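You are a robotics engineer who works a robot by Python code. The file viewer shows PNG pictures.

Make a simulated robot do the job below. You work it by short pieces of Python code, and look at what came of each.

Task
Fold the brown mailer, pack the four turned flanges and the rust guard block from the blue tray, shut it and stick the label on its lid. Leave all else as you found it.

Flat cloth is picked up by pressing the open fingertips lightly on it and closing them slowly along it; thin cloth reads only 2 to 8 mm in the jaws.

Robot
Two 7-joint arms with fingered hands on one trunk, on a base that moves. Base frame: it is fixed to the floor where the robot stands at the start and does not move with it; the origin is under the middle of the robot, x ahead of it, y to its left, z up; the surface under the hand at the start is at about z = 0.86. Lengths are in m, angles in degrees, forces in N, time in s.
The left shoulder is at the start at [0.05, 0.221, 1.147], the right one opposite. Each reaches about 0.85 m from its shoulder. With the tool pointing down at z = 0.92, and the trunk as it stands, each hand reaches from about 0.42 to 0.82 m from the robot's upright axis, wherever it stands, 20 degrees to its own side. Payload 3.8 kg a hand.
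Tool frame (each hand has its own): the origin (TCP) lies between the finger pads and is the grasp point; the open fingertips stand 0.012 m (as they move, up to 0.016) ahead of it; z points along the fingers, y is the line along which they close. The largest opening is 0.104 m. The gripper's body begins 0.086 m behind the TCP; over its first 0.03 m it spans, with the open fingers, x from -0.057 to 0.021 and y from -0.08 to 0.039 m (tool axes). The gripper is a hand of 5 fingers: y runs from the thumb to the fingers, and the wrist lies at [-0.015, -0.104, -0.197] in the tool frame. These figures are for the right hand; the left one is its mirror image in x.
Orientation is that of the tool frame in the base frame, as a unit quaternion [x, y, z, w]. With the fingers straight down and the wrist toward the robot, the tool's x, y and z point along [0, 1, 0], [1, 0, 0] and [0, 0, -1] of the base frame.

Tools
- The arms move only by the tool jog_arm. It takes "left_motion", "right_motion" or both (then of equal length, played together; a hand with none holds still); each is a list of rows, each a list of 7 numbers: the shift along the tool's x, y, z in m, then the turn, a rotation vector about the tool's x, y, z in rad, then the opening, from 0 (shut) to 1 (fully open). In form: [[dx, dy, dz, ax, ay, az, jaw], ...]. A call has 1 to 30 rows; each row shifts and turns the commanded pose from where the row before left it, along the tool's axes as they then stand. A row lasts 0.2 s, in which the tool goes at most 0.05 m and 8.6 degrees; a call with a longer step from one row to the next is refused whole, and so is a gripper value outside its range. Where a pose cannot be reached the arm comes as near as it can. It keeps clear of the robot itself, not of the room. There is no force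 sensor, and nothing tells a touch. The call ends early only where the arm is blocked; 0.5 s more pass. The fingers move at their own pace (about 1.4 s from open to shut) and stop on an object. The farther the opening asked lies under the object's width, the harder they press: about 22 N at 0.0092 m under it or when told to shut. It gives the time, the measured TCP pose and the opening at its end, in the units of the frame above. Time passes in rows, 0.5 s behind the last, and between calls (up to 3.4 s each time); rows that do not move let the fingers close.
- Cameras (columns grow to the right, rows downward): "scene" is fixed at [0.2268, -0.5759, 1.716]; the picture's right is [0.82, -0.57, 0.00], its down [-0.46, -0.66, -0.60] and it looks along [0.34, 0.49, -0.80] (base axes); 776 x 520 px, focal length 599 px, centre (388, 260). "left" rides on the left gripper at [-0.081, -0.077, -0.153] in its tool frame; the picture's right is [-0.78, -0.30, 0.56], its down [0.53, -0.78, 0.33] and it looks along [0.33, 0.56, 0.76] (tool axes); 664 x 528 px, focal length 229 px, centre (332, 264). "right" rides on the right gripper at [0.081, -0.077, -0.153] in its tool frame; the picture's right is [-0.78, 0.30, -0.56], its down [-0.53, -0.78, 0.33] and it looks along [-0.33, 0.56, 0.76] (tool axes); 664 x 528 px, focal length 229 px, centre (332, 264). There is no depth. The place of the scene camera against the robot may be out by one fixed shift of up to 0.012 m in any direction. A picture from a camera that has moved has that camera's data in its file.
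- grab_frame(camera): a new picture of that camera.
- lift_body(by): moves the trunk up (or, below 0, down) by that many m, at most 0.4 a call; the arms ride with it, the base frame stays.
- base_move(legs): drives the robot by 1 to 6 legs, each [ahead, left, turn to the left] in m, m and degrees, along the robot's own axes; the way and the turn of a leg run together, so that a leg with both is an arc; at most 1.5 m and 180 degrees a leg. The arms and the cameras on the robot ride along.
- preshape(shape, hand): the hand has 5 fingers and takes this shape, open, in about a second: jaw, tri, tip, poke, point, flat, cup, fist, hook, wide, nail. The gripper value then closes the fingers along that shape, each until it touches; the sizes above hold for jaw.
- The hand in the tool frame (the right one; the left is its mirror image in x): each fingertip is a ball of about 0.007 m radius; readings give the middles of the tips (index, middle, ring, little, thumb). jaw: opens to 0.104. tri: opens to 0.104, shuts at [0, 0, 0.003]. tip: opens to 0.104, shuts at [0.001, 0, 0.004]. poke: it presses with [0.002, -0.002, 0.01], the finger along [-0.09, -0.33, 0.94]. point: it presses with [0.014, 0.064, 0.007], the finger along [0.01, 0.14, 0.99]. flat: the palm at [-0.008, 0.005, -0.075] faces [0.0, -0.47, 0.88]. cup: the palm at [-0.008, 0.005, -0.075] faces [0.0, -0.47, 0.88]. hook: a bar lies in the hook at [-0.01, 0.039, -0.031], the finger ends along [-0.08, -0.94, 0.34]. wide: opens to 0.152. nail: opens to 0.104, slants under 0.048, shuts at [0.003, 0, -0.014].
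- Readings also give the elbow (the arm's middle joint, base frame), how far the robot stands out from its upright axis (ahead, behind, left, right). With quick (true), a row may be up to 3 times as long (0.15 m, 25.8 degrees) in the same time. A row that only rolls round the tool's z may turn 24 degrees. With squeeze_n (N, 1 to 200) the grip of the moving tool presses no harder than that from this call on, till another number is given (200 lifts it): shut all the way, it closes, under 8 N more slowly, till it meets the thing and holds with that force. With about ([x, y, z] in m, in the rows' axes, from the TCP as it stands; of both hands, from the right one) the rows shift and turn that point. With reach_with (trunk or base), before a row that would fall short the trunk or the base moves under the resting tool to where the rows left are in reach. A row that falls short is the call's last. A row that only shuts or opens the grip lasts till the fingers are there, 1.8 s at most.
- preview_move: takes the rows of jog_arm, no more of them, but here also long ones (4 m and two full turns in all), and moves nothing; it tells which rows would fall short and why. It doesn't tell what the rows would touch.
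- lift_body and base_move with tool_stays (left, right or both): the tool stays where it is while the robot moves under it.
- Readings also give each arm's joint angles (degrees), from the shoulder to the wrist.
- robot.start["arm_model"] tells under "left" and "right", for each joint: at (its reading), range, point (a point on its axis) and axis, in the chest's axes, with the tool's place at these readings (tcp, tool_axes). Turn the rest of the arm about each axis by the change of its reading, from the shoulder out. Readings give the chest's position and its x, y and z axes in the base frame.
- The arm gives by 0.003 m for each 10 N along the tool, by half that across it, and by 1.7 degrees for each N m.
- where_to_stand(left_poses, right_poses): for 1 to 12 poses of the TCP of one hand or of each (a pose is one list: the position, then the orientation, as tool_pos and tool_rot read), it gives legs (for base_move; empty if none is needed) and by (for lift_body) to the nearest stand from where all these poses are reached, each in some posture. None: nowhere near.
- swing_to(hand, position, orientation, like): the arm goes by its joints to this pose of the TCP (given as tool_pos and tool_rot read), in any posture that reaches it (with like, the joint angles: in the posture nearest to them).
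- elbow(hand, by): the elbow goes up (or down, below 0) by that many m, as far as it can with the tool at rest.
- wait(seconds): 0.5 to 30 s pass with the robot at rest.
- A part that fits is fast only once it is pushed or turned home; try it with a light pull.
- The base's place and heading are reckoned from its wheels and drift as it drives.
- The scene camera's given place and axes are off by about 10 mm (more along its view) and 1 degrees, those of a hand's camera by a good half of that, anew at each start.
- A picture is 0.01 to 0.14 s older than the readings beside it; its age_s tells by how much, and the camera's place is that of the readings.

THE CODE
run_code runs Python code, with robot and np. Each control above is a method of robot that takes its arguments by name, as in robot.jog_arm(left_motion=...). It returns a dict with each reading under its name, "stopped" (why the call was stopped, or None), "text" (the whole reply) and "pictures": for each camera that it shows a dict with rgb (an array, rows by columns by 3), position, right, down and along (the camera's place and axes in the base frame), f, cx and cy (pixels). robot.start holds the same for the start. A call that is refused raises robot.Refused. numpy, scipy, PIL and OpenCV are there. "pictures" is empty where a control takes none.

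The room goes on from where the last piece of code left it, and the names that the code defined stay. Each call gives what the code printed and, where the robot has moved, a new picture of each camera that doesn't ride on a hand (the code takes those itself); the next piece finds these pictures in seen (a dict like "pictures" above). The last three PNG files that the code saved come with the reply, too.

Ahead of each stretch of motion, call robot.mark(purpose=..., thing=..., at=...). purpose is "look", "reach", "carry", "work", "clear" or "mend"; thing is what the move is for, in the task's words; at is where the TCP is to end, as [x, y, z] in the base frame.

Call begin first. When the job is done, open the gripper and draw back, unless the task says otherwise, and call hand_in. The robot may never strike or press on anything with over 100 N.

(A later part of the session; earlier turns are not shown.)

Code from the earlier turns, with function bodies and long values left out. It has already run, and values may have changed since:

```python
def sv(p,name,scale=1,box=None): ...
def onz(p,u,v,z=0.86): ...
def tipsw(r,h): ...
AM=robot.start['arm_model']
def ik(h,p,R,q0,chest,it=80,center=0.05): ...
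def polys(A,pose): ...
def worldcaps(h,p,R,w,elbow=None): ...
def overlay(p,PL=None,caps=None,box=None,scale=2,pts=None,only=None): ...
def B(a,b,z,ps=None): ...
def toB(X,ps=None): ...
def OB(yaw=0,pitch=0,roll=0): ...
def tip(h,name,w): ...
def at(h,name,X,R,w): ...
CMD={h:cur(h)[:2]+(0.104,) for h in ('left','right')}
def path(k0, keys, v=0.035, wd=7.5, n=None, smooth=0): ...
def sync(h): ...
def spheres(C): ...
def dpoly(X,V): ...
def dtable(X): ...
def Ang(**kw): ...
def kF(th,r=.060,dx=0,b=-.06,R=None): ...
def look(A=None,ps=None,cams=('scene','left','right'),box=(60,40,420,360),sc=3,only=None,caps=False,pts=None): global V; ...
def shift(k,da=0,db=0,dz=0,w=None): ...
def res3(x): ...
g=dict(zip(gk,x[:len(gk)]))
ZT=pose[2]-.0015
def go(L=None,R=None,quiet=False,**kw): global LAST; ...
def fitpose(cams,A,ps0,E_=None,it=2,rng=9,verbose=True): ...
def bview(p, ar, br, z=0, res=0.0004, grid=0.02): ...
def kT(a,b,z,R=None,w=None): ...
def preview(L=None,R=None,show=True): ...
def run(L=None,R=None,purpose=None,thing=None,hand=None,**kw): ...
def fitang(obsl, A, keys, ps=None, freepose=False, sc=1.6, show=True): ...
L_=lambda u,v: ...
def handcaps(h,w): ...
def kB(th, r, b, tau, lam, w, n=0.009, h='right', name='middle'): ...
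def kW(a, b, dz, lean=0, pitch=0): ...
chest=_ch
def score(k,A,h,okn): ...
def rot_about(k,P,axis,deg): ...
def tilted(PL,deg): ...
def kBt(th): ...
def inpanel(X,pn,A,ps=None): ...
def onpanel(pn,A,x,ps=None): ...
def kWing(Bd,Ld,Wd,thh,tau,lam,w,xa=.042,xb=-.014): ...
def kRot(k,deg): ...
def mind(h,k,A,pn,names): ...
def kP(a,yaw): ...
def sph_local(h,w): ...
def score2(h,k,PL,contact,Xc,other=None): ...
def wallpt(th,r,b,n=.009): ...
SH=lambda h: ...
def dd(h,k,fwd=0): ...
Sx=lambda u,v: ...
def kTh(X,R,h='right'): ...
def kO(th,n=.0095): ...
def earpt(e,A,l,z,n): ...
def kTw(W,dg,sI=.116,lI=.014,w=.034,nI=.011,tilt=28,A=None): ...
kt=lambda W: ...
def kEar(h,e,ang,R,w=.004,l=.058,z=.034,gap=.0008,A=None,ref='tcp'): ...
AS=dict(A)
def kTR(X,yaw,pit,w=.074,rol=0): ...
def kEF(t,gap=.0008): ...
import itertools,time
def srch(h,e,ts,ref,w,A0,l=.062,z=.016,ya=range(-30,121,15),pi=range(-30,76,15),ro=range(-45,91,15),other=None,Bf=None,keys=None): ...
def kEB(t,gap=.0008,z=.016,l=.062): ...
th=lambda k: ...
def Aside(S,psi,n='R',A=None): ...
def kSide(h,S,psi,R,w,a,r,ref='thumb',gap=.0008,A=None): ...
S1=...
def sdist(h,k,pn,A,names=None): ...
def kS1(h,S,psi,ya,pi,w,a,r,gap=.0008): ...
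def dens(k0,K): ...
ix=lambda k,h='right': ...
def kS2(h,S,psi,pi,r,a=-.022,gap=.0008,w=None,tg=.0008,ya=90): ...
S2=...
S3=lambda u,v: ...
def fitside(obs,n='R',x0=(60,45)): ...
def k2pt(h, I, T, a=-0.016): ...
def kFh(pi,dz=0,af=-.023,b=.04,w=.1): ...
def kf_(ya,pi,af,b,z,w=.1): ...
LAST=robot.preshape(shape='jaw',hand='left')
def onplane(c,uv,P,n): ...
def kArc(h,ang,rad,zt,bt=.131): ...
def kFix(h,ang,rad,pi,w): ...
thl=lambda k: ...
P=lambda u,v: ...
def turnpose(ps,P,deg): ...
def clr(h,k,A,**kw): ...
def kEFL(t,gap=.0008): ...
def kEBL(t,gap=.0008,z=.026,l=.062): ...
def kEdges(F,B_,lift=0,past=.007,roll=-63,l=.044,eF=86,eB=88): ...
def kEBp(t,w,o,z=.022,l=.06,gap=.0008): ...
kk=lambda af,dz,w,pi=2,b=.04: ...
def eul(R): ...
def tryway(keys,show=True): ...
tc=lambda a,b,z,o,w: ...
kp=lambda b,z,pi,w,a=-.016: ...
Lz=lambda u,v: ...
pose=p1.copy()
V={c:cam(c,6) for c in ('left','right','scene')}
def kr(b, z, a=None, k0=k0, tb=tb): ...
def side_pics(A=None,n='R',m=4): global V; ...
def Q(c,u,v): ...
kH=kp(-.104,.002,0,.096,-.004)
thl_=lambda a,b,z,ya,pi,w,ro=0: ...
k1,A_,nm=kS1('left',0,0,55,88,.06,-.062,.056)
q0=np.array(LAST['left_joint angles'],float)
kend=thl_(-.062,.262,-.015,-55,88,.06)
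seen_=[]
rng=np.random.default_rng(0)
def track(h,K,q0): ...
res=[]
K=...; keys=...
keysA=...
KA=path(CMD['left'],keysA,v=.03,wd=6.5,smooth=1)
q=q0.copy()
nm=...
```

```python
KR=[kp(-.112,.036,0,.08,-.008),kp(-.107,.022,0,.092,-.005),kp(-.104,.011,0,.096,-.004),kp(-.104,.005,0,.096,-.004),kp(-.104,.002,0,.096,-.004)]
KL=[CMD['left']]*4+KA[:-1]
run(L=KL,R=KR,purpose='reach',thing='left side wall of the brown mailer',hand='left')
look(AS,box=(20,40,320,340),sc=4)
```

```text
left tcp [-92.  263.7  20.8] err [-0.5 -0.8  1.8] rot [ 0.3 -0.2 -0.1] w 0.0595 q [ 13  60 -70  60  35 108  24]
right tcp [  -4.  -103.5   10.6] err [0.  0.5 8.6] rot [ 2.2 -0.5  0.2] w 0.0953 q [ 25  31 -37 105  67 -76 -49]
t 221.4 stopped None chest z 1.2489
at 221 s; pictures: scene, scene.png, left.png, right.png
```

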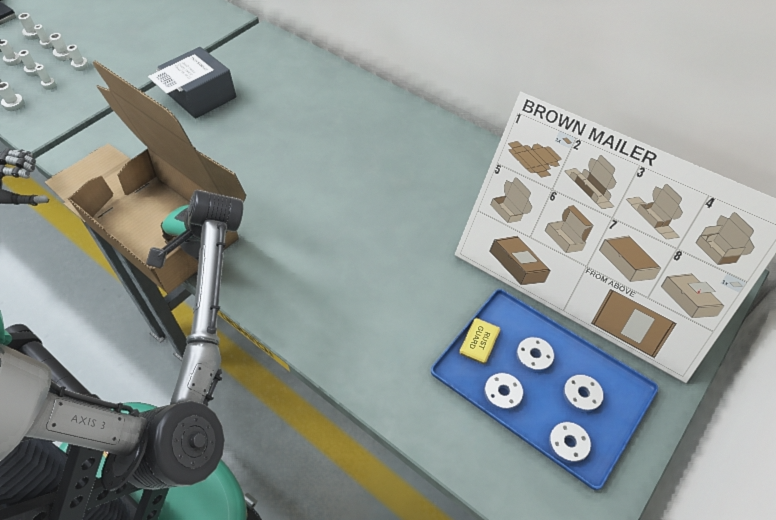

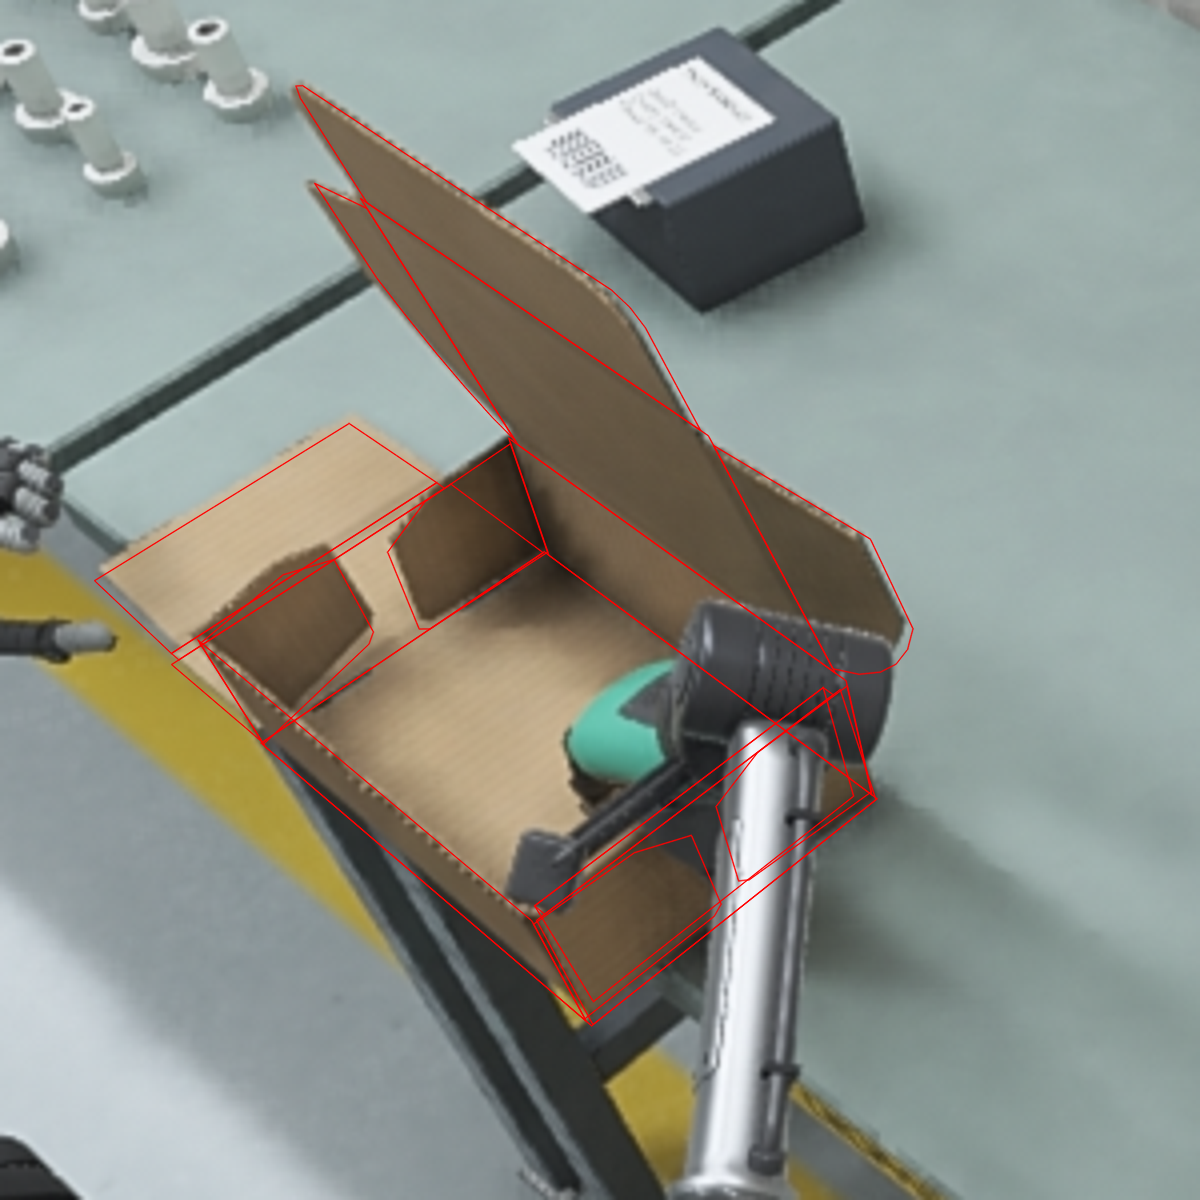

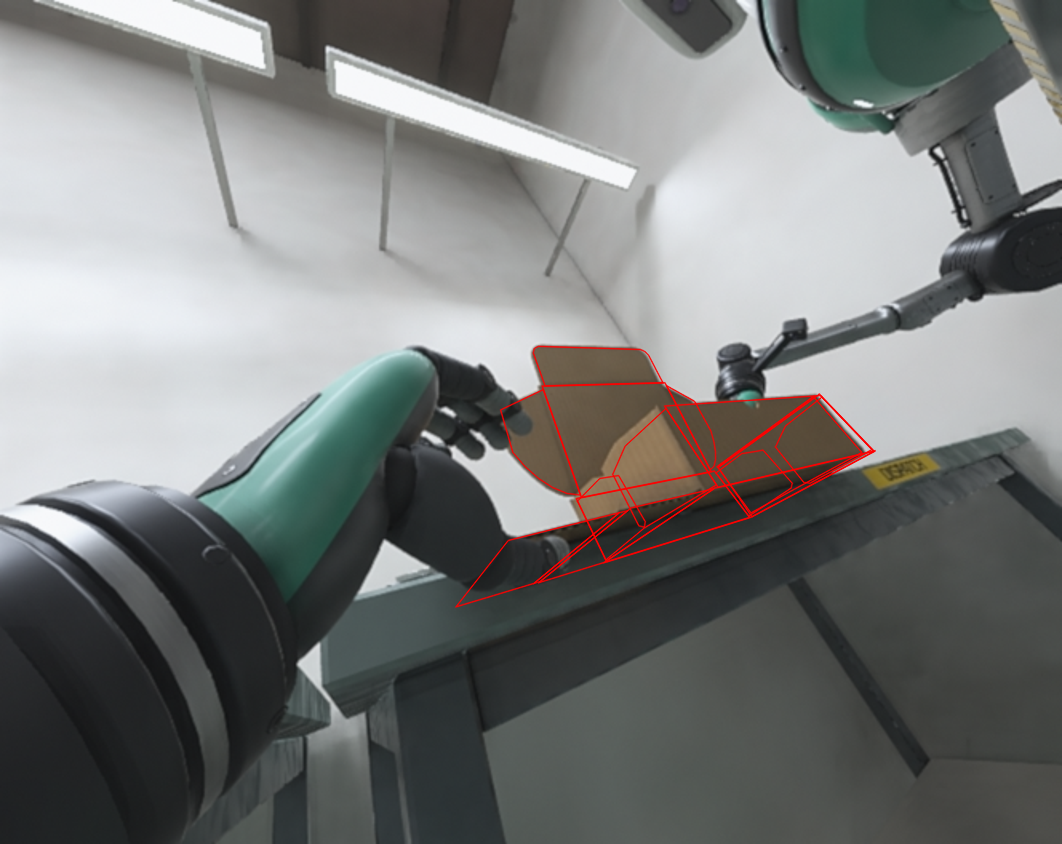

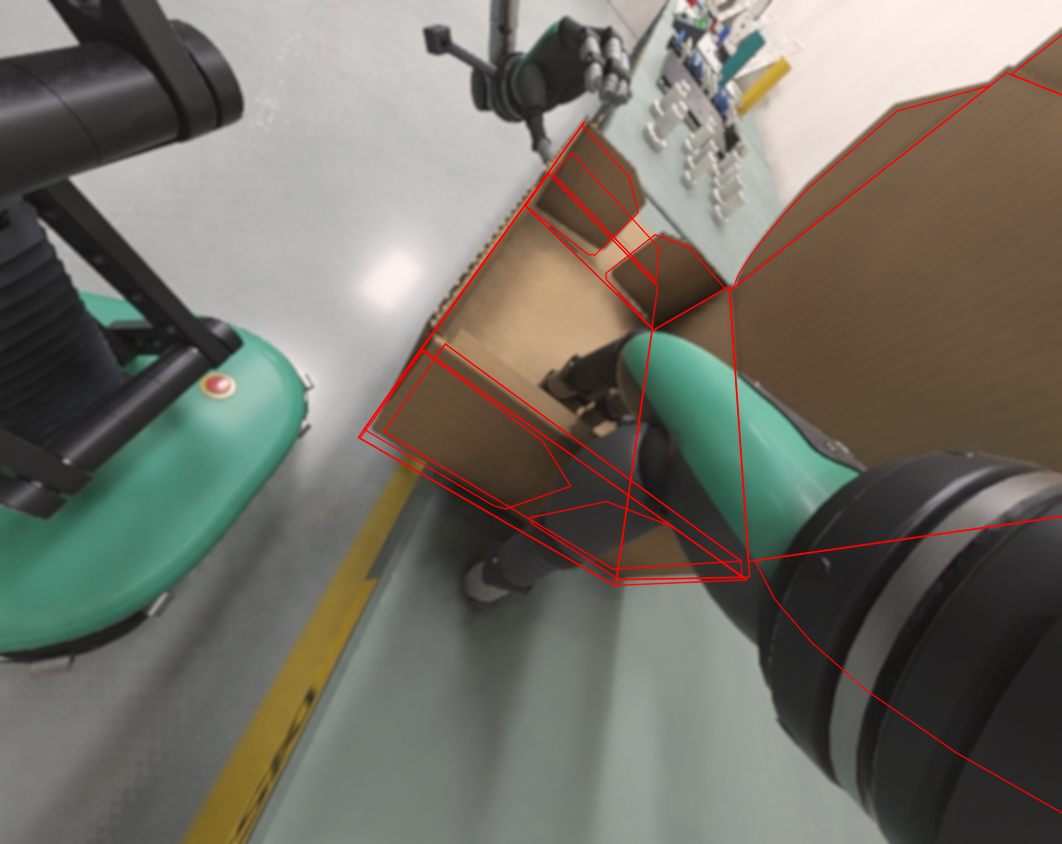

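```python
Sx=lambda u,v,bx=(20,40),sc=4: np.array([bx[0]+(u+.5)/sc,bx[1]+(v+.5)/sc])
ob=[(V['scene'],'iFL',Sx(101,570)),(V['scene'],'iBL',Sx(353,416)),(V['scene'],'bTopL',Sx(512,437)),(V['scene'],'fTopL',Sx(196,636)),(V['scene'],('SR',g['Ds'],0),Sx(874,797)),(V['scene'],('SR',-g['Ds'],0),Sx(587,1021)),
(V['left'],'fTopL',P(657,406)),(V['left'],'fTopR',P(817,396)),(V['left'],'bFR',P(868,450)),(V['left'],'iFL',P(508,538)),
(V['right'],('SR',-g['Ds'],0),P(367,430)),(V['right'],('SR',-g['Ds'],-g['Hs']),P(428,341)),(V['right'],'bTopL',P(727,289)),(V['right'],'fTopL',P(586,122))]
A1,p1=fitang(ob,AS,['F','B','SL'],freepose=True); print(p1-pose)
PL=polys(A1,p1)
sv(overlay(V['scene'],PL,None,(20,120,260,310),5),'scene.png'); sv(overlay(V['left'],PL,None,(270,200,570,400),4),'left.png'); sv(overlay(V['right'],PL,None,(210,50,490,390),3),'right.png')
```

```text
{'F': 124.0, 'B': 30.8, 'SL': -43.9} [47.2 31.2 25.8] res [  26.2   69.3    0.3   55.9    2.8  -13.4   29.7   -6.1   16.6  -46.7   55.2  -39.2 -250.8 -125.1 -365.5  -99.2 -379.1 -136.9   -0.2  -86.2  -19.8  -79.
   -2.1    0.1 -277.7 -100.  -201.2    0.3]
[ 0.0472  0.0312  0.     25.8213]
at 221 s; pictures: scene.png, left.png, right.png
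```

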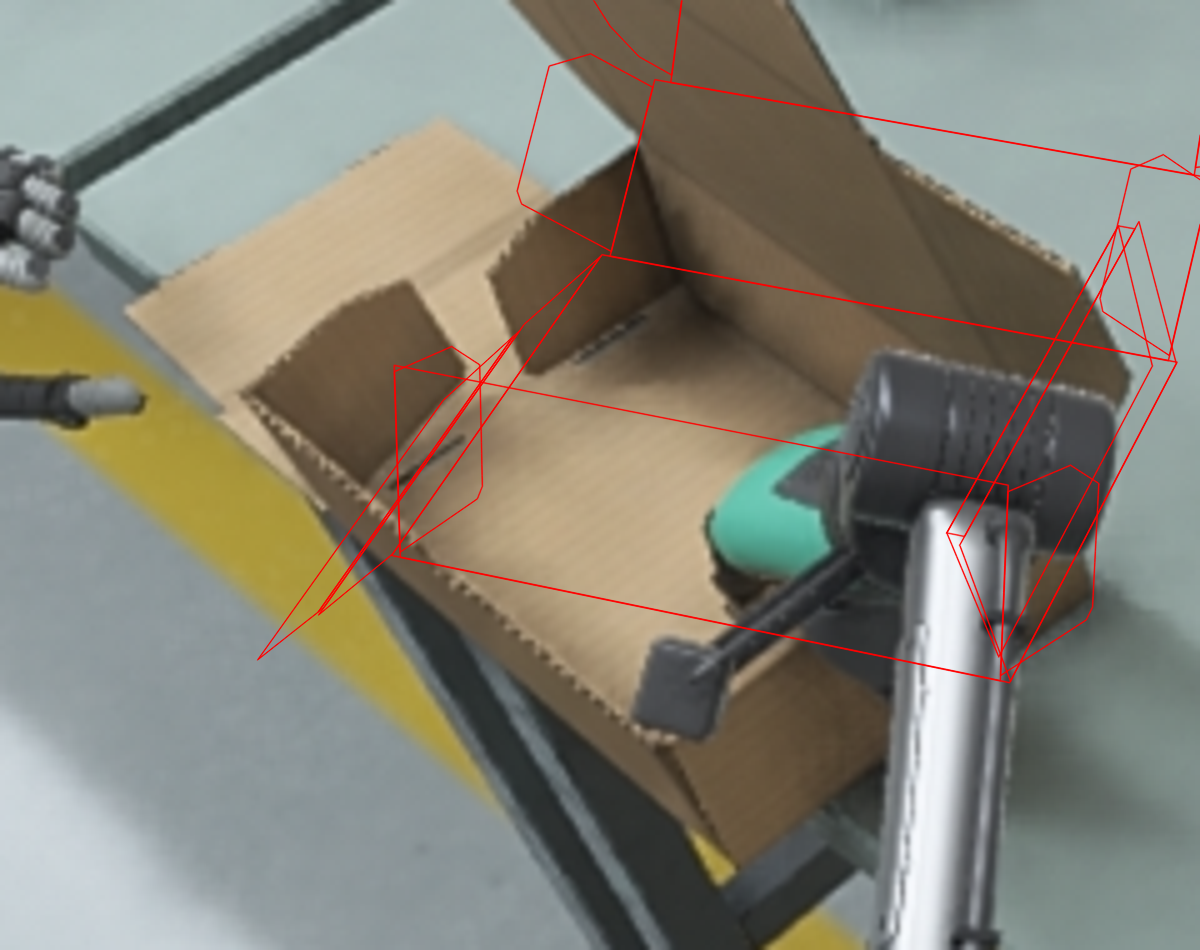

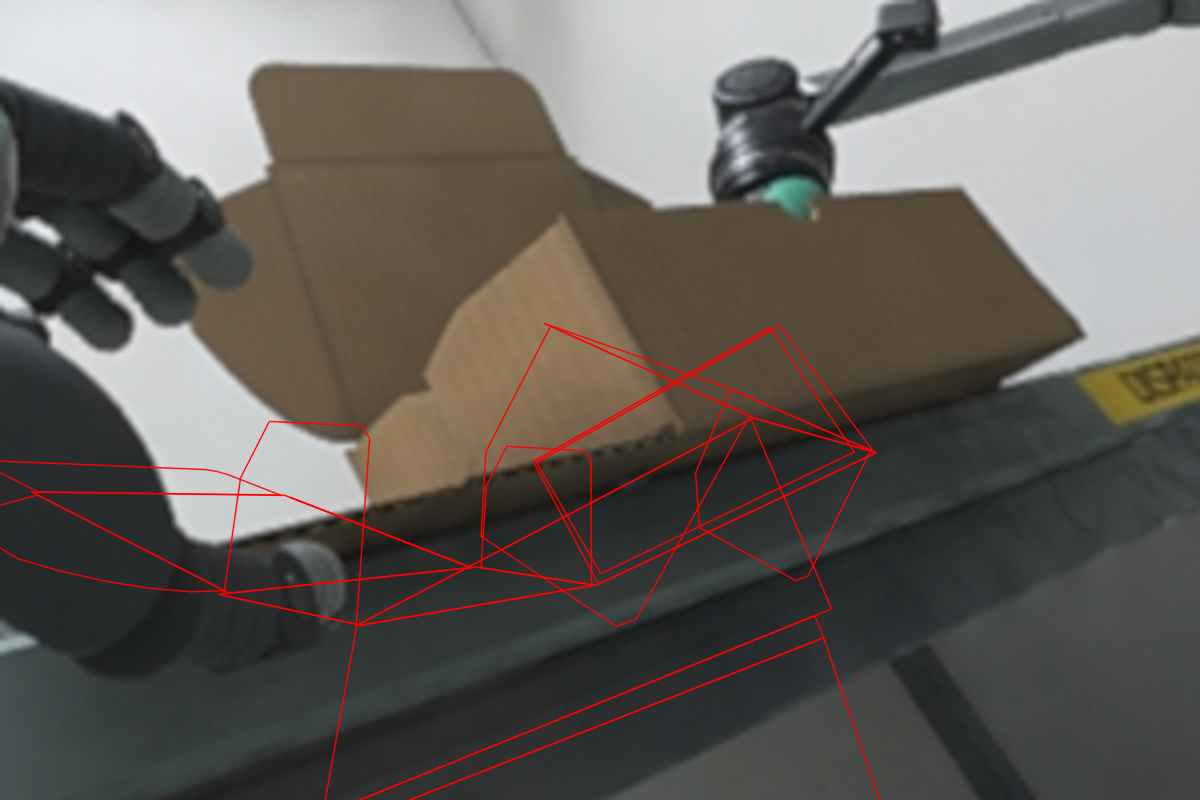

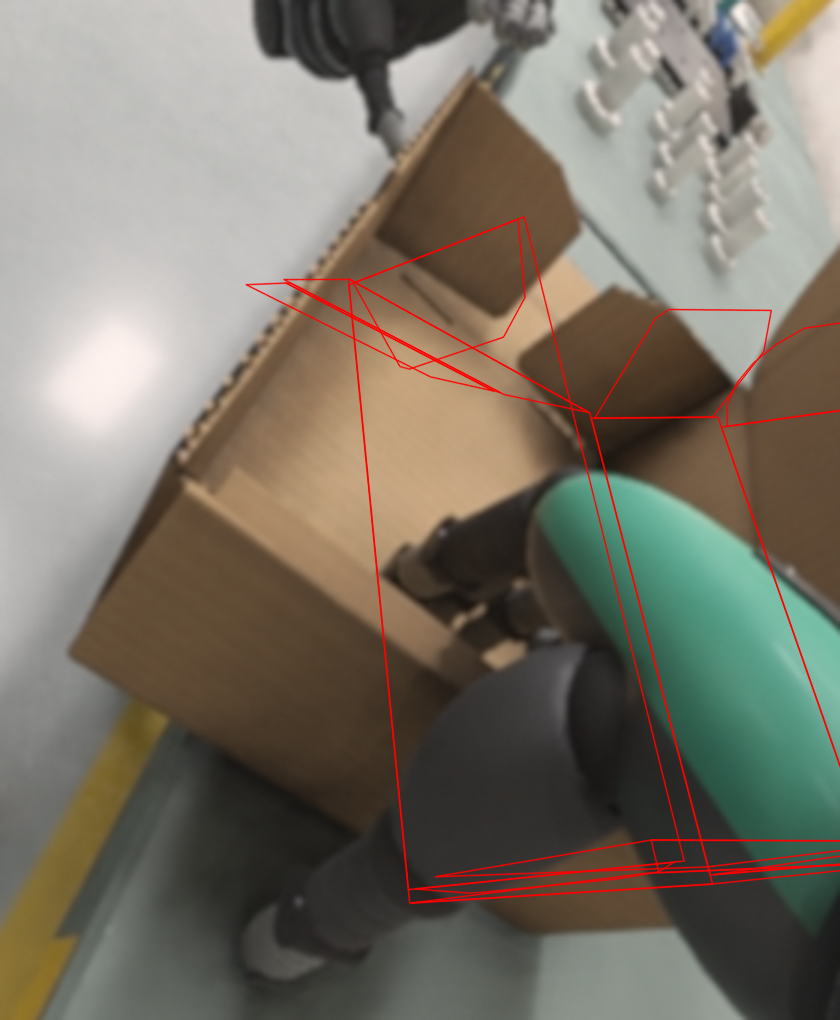

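```python
H_=lambda u,v: np.array([(u+.5)/1.6,(v+.5)/1.6])
ob=[(V['scene'],'iFL',Sx(101,570)),(V['scene'],'iBL',Sx(353,416)),(V['scene'],'bTopL',Sx(512,437)),(V['scene'],'fTopL',Sx(196,636)),(V['scene'],('SR',g['Ds'],0),Sx(874,797)),(V['scene'],('SR',-g['Ds'],0),Sx(587,1021)),
(V['left'],'fTopL',H_(657,406)),(V['left'],'fTopR',H_(817,396)),(V['left'],'bFR',H_(868,450)),
(V['right'],('SR',-g['Ds'],0),H_(367,430)),(V['right'],('SR',-g['Ds'],-g['Hs']),H_(434,341)),(V['right'],'bTopL',H_(727,289)),(V['right'],'fTopL',H_(588,122))]
A1,p1=fitang(ob,AS,['F','B','SL'],freepose=True); print(p1-pose)
PL=polys(A1,p1)
sv(overlay(V['scene'],PL,None,(20,120,260,310),5),'scene.png'); sv(overlay(V['left'],PL,None,(270,200,570,400),4),'left.png'); sv(overlay(V['right'],PL,None,(210,50,490,390),3),'right.png')
```

```text
{'F': 88.9, 'B': 86.2, 'SL': -0.2} [ 1.2  4.3 -0.6] res [-0.4  0.1  0.4 -0.1 -0.4 -1.4  0.  -1.2 -0.3 -0.5  0.1 -1.   0.7  1.1  0.5 -0.6  1.7  1.1  0.3  0.3 -0.4 -0.   2.5 -1.2 -0.1  0.2]
[ 0.0012  0.0043  0.     -0.6485]
at 221 s; pictures: scene.png, left.png, right.png
```

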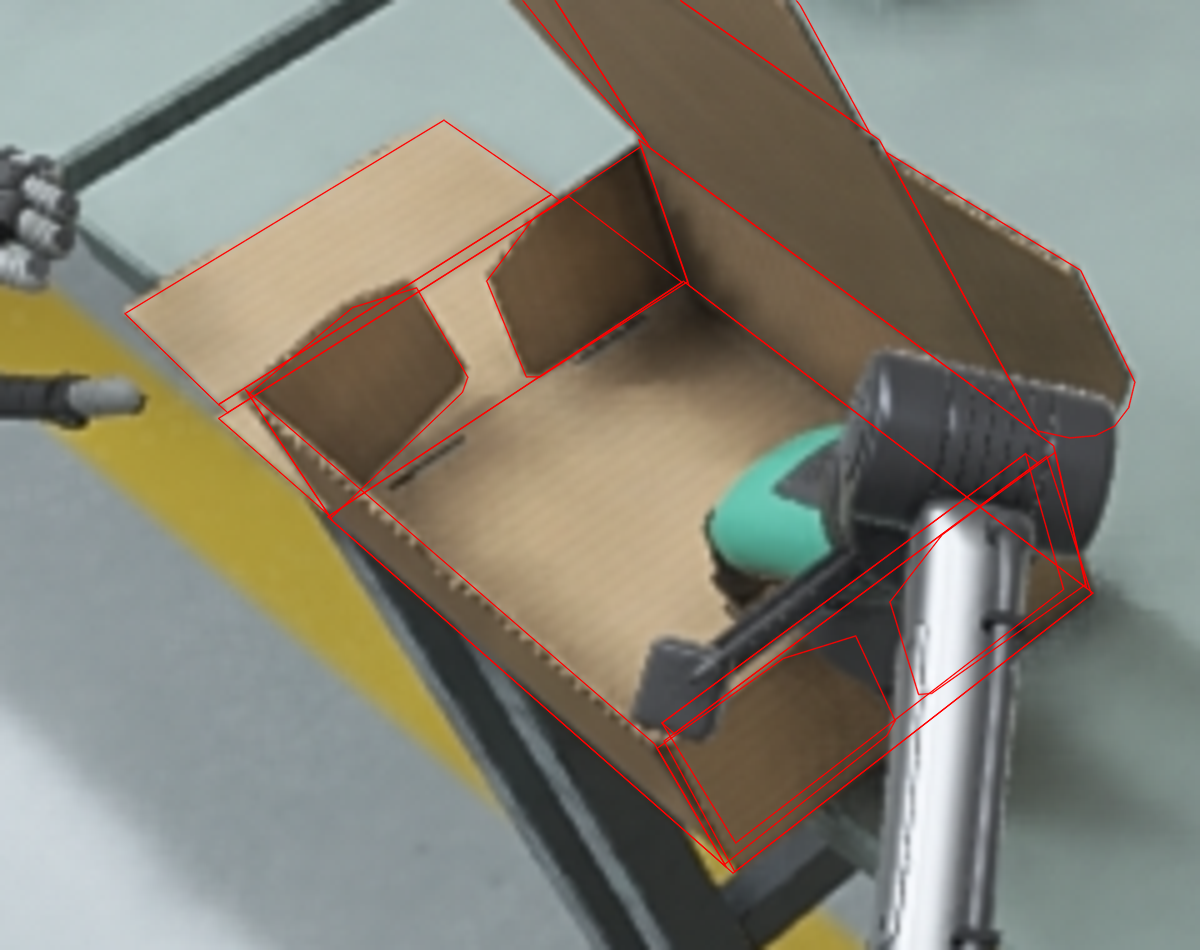

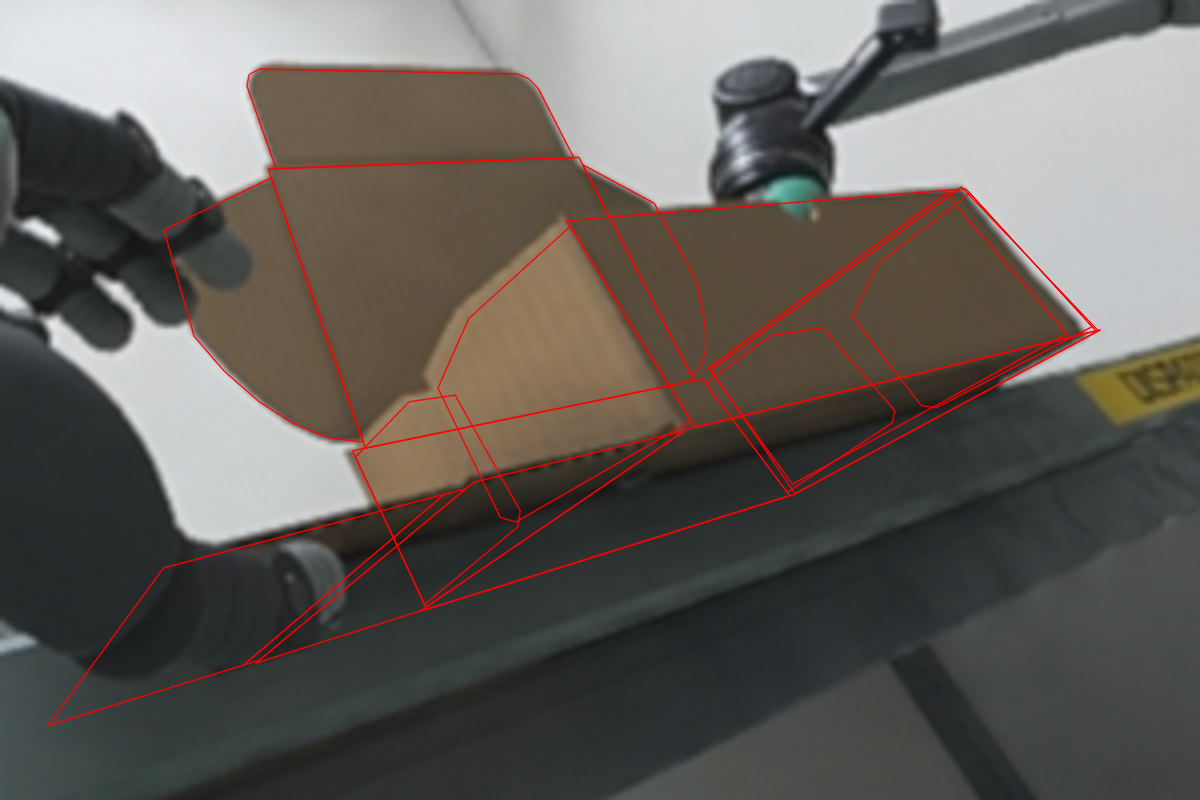

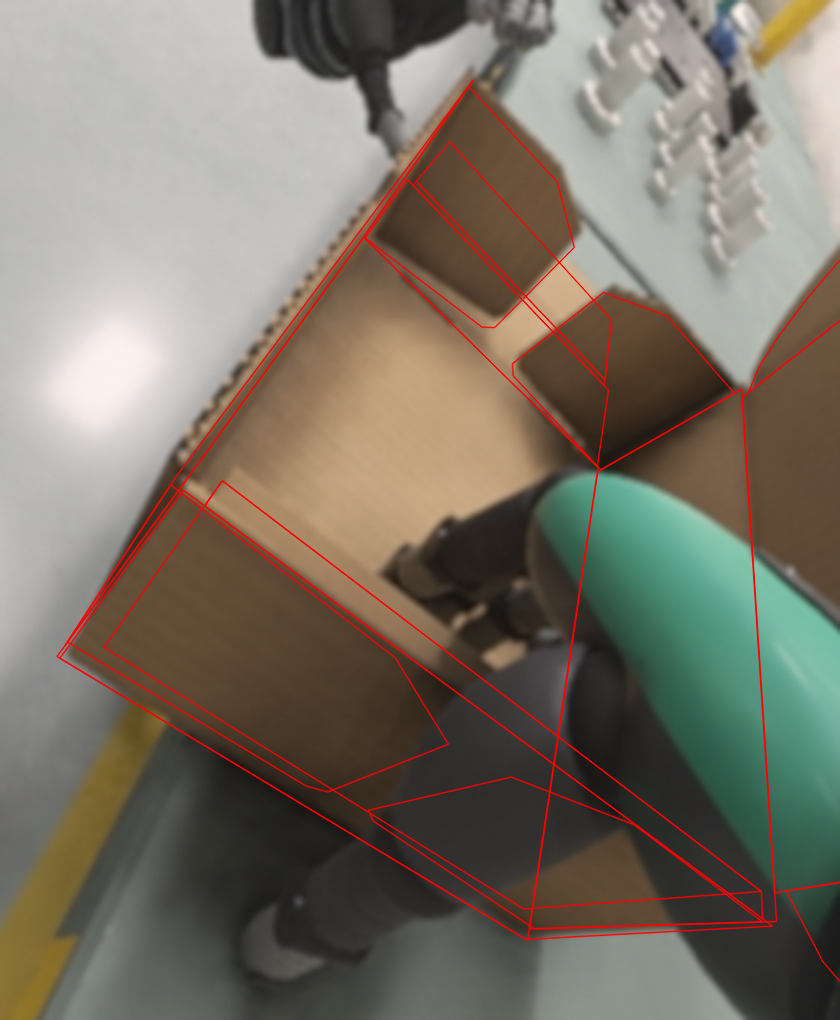

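```python
pose=p1.copy(); AS.update(F=87.5,B=86.2)
def s1row(S,psi,ya,pi,r):
    k,A_,nm=kS1('left',S,psi,ya,pi,.06,-.062+.018*min(1,S/55),r); return k
T1=np.vstack([S1[:8],[91,42,76,63,.05]])
tt=np.r_[0,.5,1,1.5,2,2.5,3,3.5,4,4.5,5,5.5,6,6.5,7,8]
K1=[thl_(-.080,.263,-.018,-55,88,.06),thl_(-.064,.262,-.017,-55,88,.06)]+[s1row(*[np.interp(t,np.arange(len(T1)),T1[:,j]) for j in range(5)]) for t in tt[1:]]
ixl=lambda a,b,z,ya,pi,w: at('left','index',B(a,b,z),OB(ya,pi),w)
print((toB(K1[-1][0]+K1[-1][1]@tip('left','index',.06))*1000).round(),(toB(K1[-1][0]+K1[-1][1]@tip('left','thumb',.06))*1000).round())
keysT=[ixl(-.032,.130,.196,-80,63,.064),ixl(-.028,.205,.186,-85,63,.072),ixl(-.024,.246,.155,-89,63,.08),ixl(-.022,.240,.118,-90,63,.084)]
KT=path(K1[-1],keysT,v=.03,smooth=1)
Ar=Aside(57,6,'L'); q=np.array(LAST['left_joint angles'],float)
for k in K1[-3:]: clr('left',k,Ar,q=q)
for k in KT: print((toB(k[0]+k[1]@tip('left','index',k[2]))*1000).round(),clr('left',k,Ar,other=CMD['right'],q=q,lim=.02))
KK=dens(CMD['left'],K1+KT); print(len(KK)); preview(L=KK)
```

```text
[-41.  56. 189.] [-44.  91. 124.]
[-38.  82. 192.] q[30, 79, -61, 106, 10, 61, 50] 
[-35. 109. 194.] q[31, 79, -60, 101, 9, 67, 53] IL:thumb0,13
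[-32. 135. 194.] q[31, 78, -59, 96, 7, 73, 56] IL:thumb1,-1
[-30. 162. 192.] q[31, 77, -58, 90, 5, 79, 59] IL:thumb3,-1
[-29. 188. 188.] q[32, 75, -57, 83, 3, 85, 61] 
[-27. 212. 179.] q[34, 71, -57, 74, 0, 92, 63] 
[-25. 233. 165.] q[36, 66, -57, 64, -3, 100, 64] 
[-23. 244. 144.] q[39, 61, -59, 53, -6, 106, 63] 
[-22. 240. 118.] q[41, 55, -62, 45, -8, 110, 60] 
26
preview(26 rows): every row is in reach
at 221 s; pictures: scene
```

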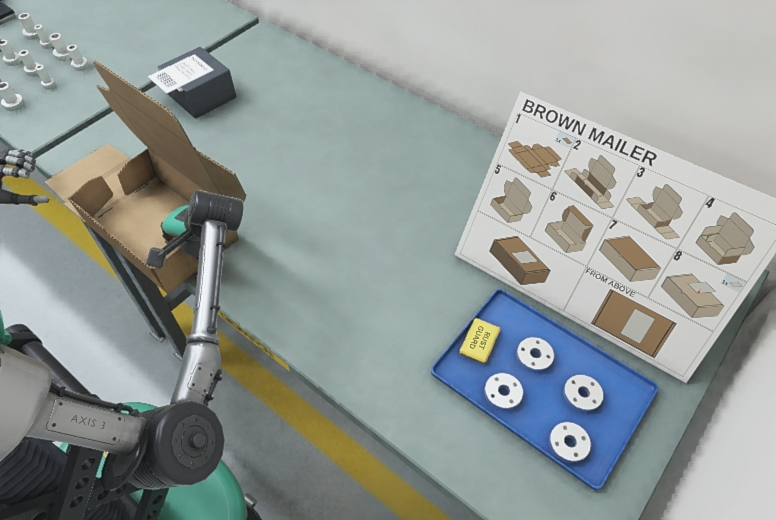

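```python
for uv in [(11,101),(46,84),(78,62),(30,71),(10,60),(32,160),(0,170)]:
    print(uv,(toB(onz(V['scene'],*uv,ZT+.005))*1000).round())
for k in KK[::2]+[KK[-1]]:
    X,r,nm=spheres(worldcaps('left',*k)); Y=toB(X); m=(Y[:,1]+r>.33)
    if m.any(): print((toB(k[0])*1000).round(),'max a',round((Y[m,0]+r[m]).max()*1000),'max b',round((Y[m,1]+r[m]).max()*1000),'min z',round((Y[m,2]-r[m]).min()*1000),'table',round((dtable(X)-r).min()*1000))
```

```text
(11, 101) [ 12. 560.   4.]
(46, 84) [ 95. 556.   4.]
(78, 62) [189. 574.   4.]
(30, 71) [ 97. 629.   4.]
(10, 60) [ 89. 705.   4.]
(32, 160) [-57. 352.   4.]
(0, 170) [-114.  374.    4.]
[-80. 264.  19.] max a -59 max b 483 min z -124 table 20
[-61. 263.  44.] max a -38 max b 484 min z -98 table 4
[-56. 252.  86.] max a -35 max b 480 min z -48 table 40
[-50. 229. 120.] max a -33 max b 467 min z -2 table 46
[-44. 200. 145.] max a -47 max b 446 min z 38 table 62
[-41. 164. 162.] max a -54 max b 418 min z 70 table 84
[-40. 126. 168.] max a -54 max b 385 min z 92 table 100
[-40.  94. 165.] max a -43 max b 358 min z 104 table 110
[-40.  77. 158.] max a -34 max b 342 min z 109 table 112
[-33. 130. 161.] max a -15 max b 398 min z 112 table 114
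[-27. 184. 157.] max a 3 max b 452 min z 108 table 109
[-23. 235. 142.] max a 27 max b 505 min z 93 table 94
[-18. 269. 103.] max a 41 max b 538 min z 54 table 54
[-16. 265.  76.] max a 45 max b 534 min z 27 table 26
at 221 s; pictures: none, as the robot has not moved
```

```python
T1=S1.copy(); T1[7:,4]=.050
tt=np.r_[0,.5,1,1.5,2,2.5,3,3.5,4,4.5,5,5.5,6,7,8,9,10,11]
K1=[thl_(-.080,.263,-.018,-55,88,.06),thl_(-.064,.262,-.017,-55,88,.06)]+[s1row(*[np.interp(t,np.arange(len(T1)),T1[:,j]) for j in range(5)]) for t in tt[1:]]
for k in K1[-6:]: print((toB(k[0]+k[1]@tip('left','index',.06))*1000).round(),(toB(k[0]+k[1]@tip('left','thumb',.06))*1000).round(),clr('left',k,Aside(91,92,'L'),other=CMD['right'],lim=.02))
keysT=[ixl(-.036,.045,.182,-82,56,.062),ixl(-.032,.11,.192,-85,60,.066),ixl(-.027,.175,.180,-88,61,.074),ixl(-.023,.200,.152,-90,61,.082),ixl(-.022,.190,.128,-90,61,.084)]
KT=path(K1[-1],keysT,v=.03,smooth=1)
Ar=Aside(60,40,'L')
for k in KT:
    X,r,nm=spheres(worldcaps('left',*k)); Y=toB(X)
    print((toB(k[0]+k[1]@tip('left','index',k[2]))*1000).round(),(toB(k[0]+k[1]@tip('left','thumb',k[2]))*1000).round(),clr('left',k,Ar,other=CMD['right'],lim=.02),round((Y[:,1]+r).max()*1000))
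KK=dens(CMD['left'],K1+KT); print(len(KK)); preview(L=KK)
```

```text
[-41.  88. 201.] [-44. 118. 133.] 
[-41.  63. 193.] [-44.  97. 127.] 
[-42.  46. 183.] [-44.  85. 119.] 
[-43.  33. 169.] [-44.  76. 109.] 
[-43.  22. 154.] [-44.  69.  96.] IL:thumb3,11
[-45.  16. 140.] [-44.  67.  86.] IL:thumb3,1
[-40.  32. 164.] [-40.  80. 105.] IL:thumb0,8 324
[-36.  55. 181.] [-35.  99. 118.] IL:thumb0,1 347
[-34.  81. 188.] [-32. 124. 122.] IL:thumb1,-9 374
[-32. 108. 189.] [-30. 151. 121.] IL:thumb3,-6 401
[-30. 135. 187.] [-27. 177. 116.] IL:thumb3,15 428
[-28. 160. 182.] [-24. 204. 108.]  454
[-26. 182. 172.] [-21. 228.  93.]  477
[-23. 196. 152.] [-18. 243.  69.]  491
[-22. 190. 128.] [-16. 239.  43.]  486
28
preview(28 rows): every row is in reach
at 221 s; pictures: scene
```

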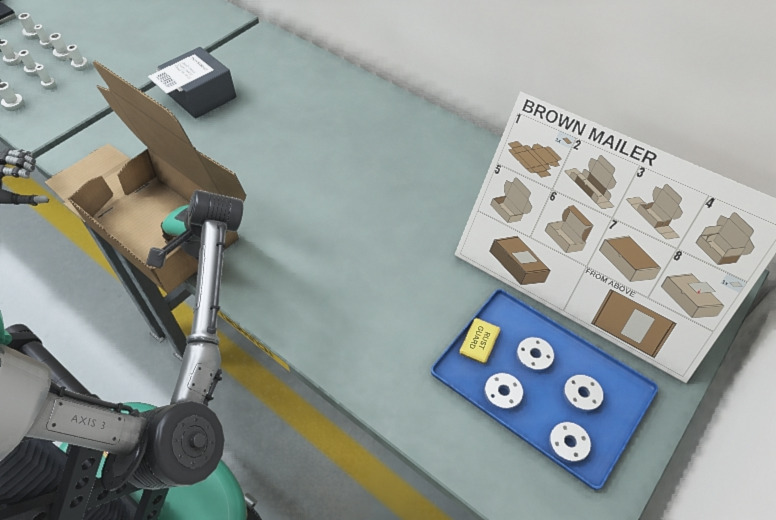

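```python
run(L=dens(CMD['left'],K1),purpose='work',thing='left side wall of the brown mailer',hand='left')
AS.update(EFL=88,EBL=92)
side_pics(Aside(91,92,'L'),'L')
```

```text
left tcp [-40.7  42.1 115.1] err [ 0.9 -1.6  0.7] rot [ 0.  -0.  -0.2] w 0.0579 q [ 43  72 -71 109 -11  48  65]
right tcp [  -3.9 -109.2    9.9] err [ 1.2 -1.3  7.9] rot [ 2.1 -0.4  0.2] w 0.0957 q [ 25  31 -37 105  67 -76 -49]
t 225.7 stopped None chest z 1.2501
tips [[-43.1, 13.7, 140.0], [-26.5, 14.9, 139.5], [-11.1, 19.6, 144.0], [3.6, 29.0, 153.2], [-43.4, 63.3, 85.7]]
left (199, 311, 491, 528) 4
right (319, 60, 473, 219) 7
scene (54, 134, 180, 237) 8
at 226 s; pictures: scene, left.png, right.png, scene.png
```

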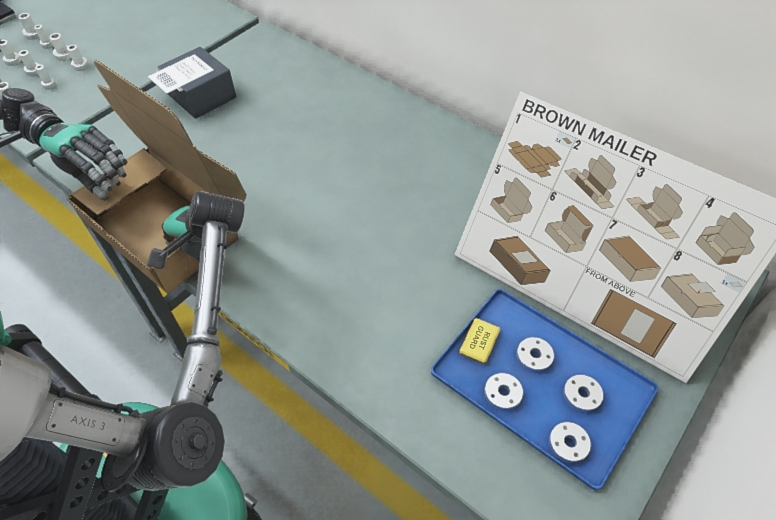

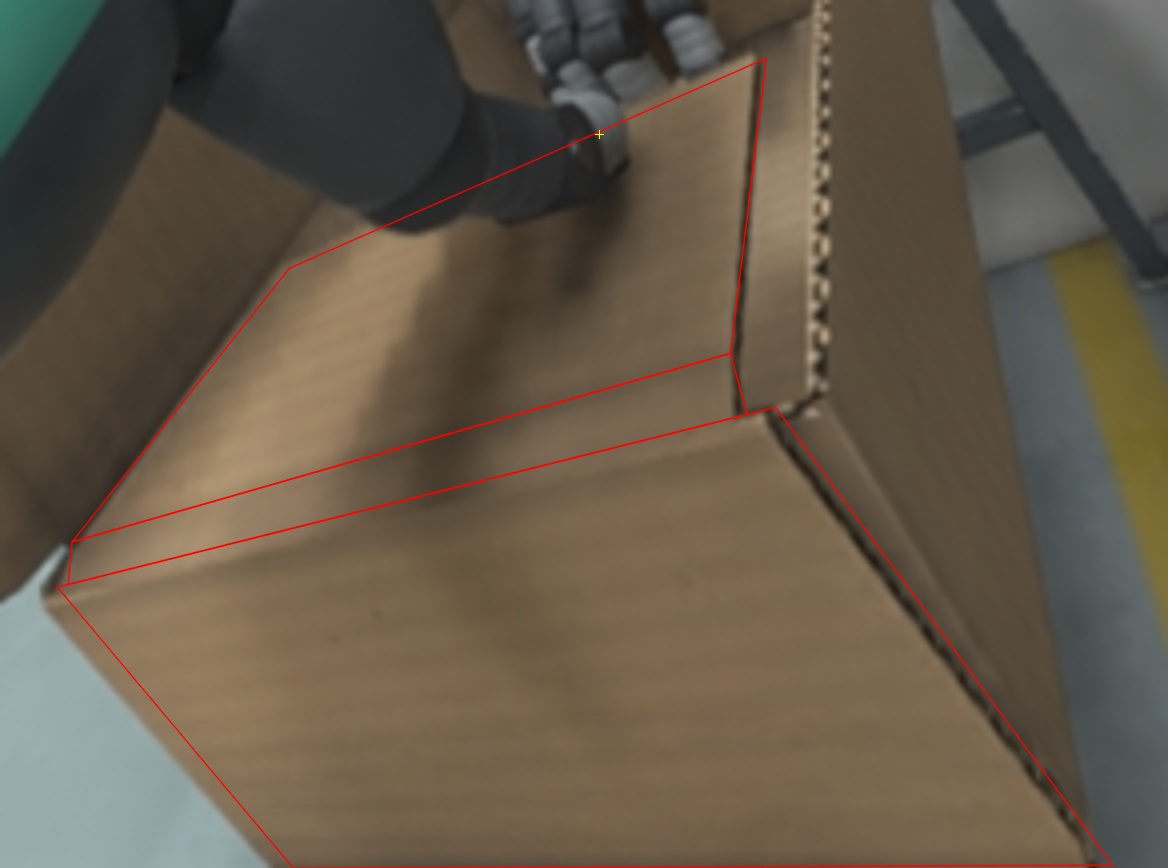

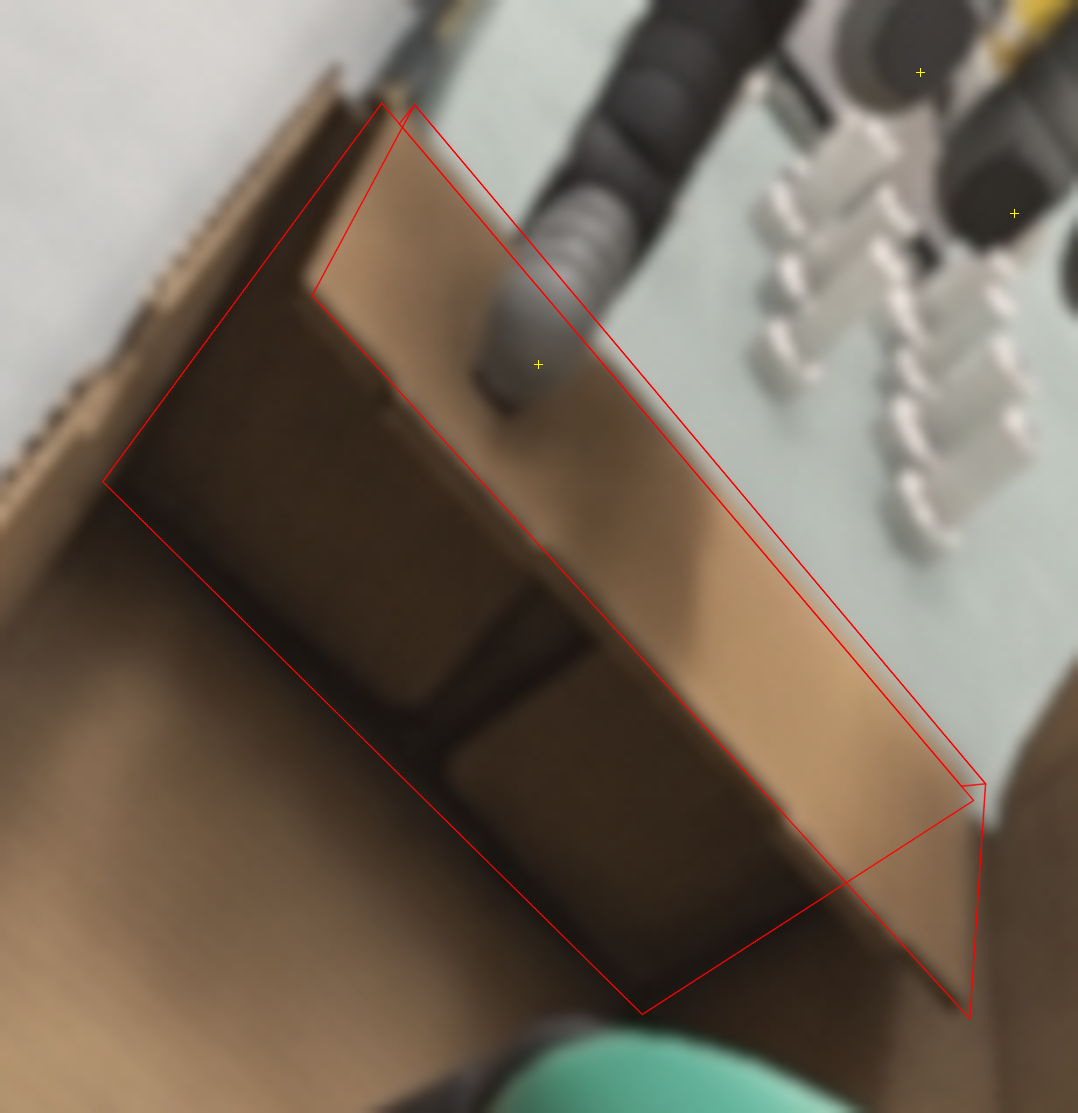

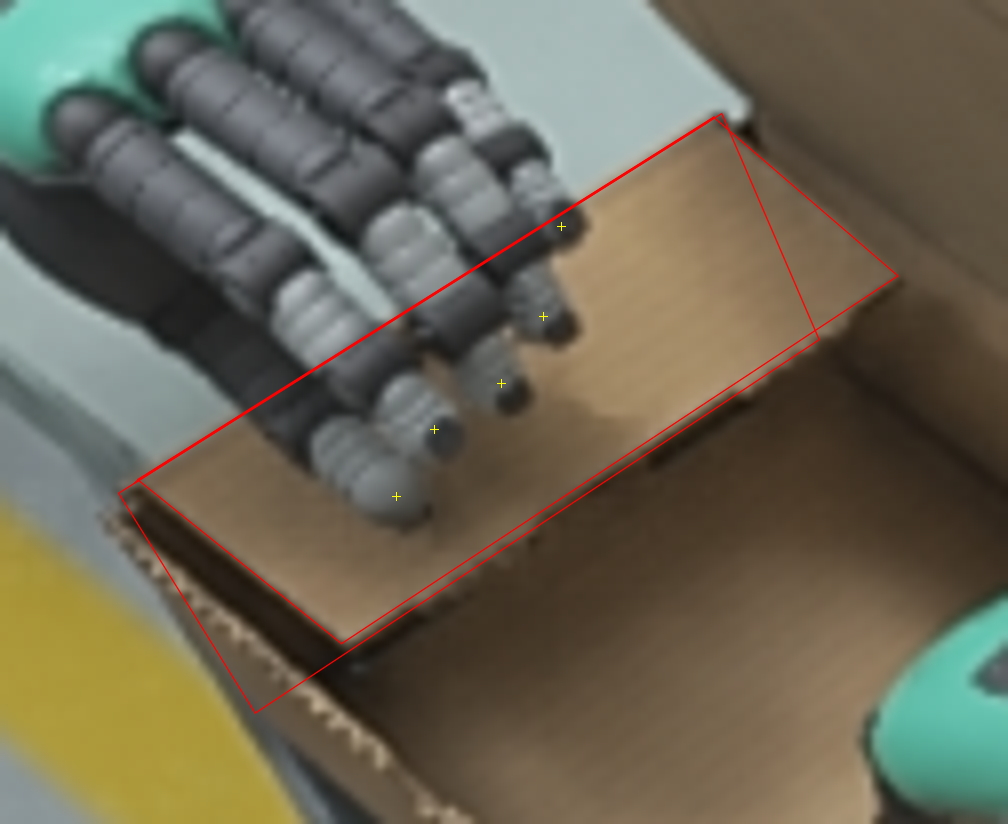

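```python
run(L=KT,purpose='reach',thing='left inner wall of the brown mailer',hand='left')
side_pics(Aside(60,40,'L'),'L')
```

```text
left tcp [-16.6 216.1  88.1] err [-0.6 -0.7  1.3] rot [-0.  -0.  -0.3] w 0.0833 q [ 41  62 -67  63  -5  96  59]
right tcp [  -2.5 -106.     8.2] err [2.6 1.9 6.2] rot [ 1.8 -0.3 -0.1] w 0.0965 q [ 25  31 -37 105  67 -76 -49]
t 228.4 stopped None chest z 1.2519
tips [[-22.7, 189.1, 128.9], [-5.6, 189.6, 128.8], [11.3, 192.9, 131.2], [25.9, 204.8, 139.0], [-16.7, 237.5, 42.7]]
left (257, 201, 463, 391) 5
right (317, 0, 524, 217) 5
scene (32, 101, 170, 237) 8
at 228 s; pictures: scene, left.png, right.png, scene.png
```

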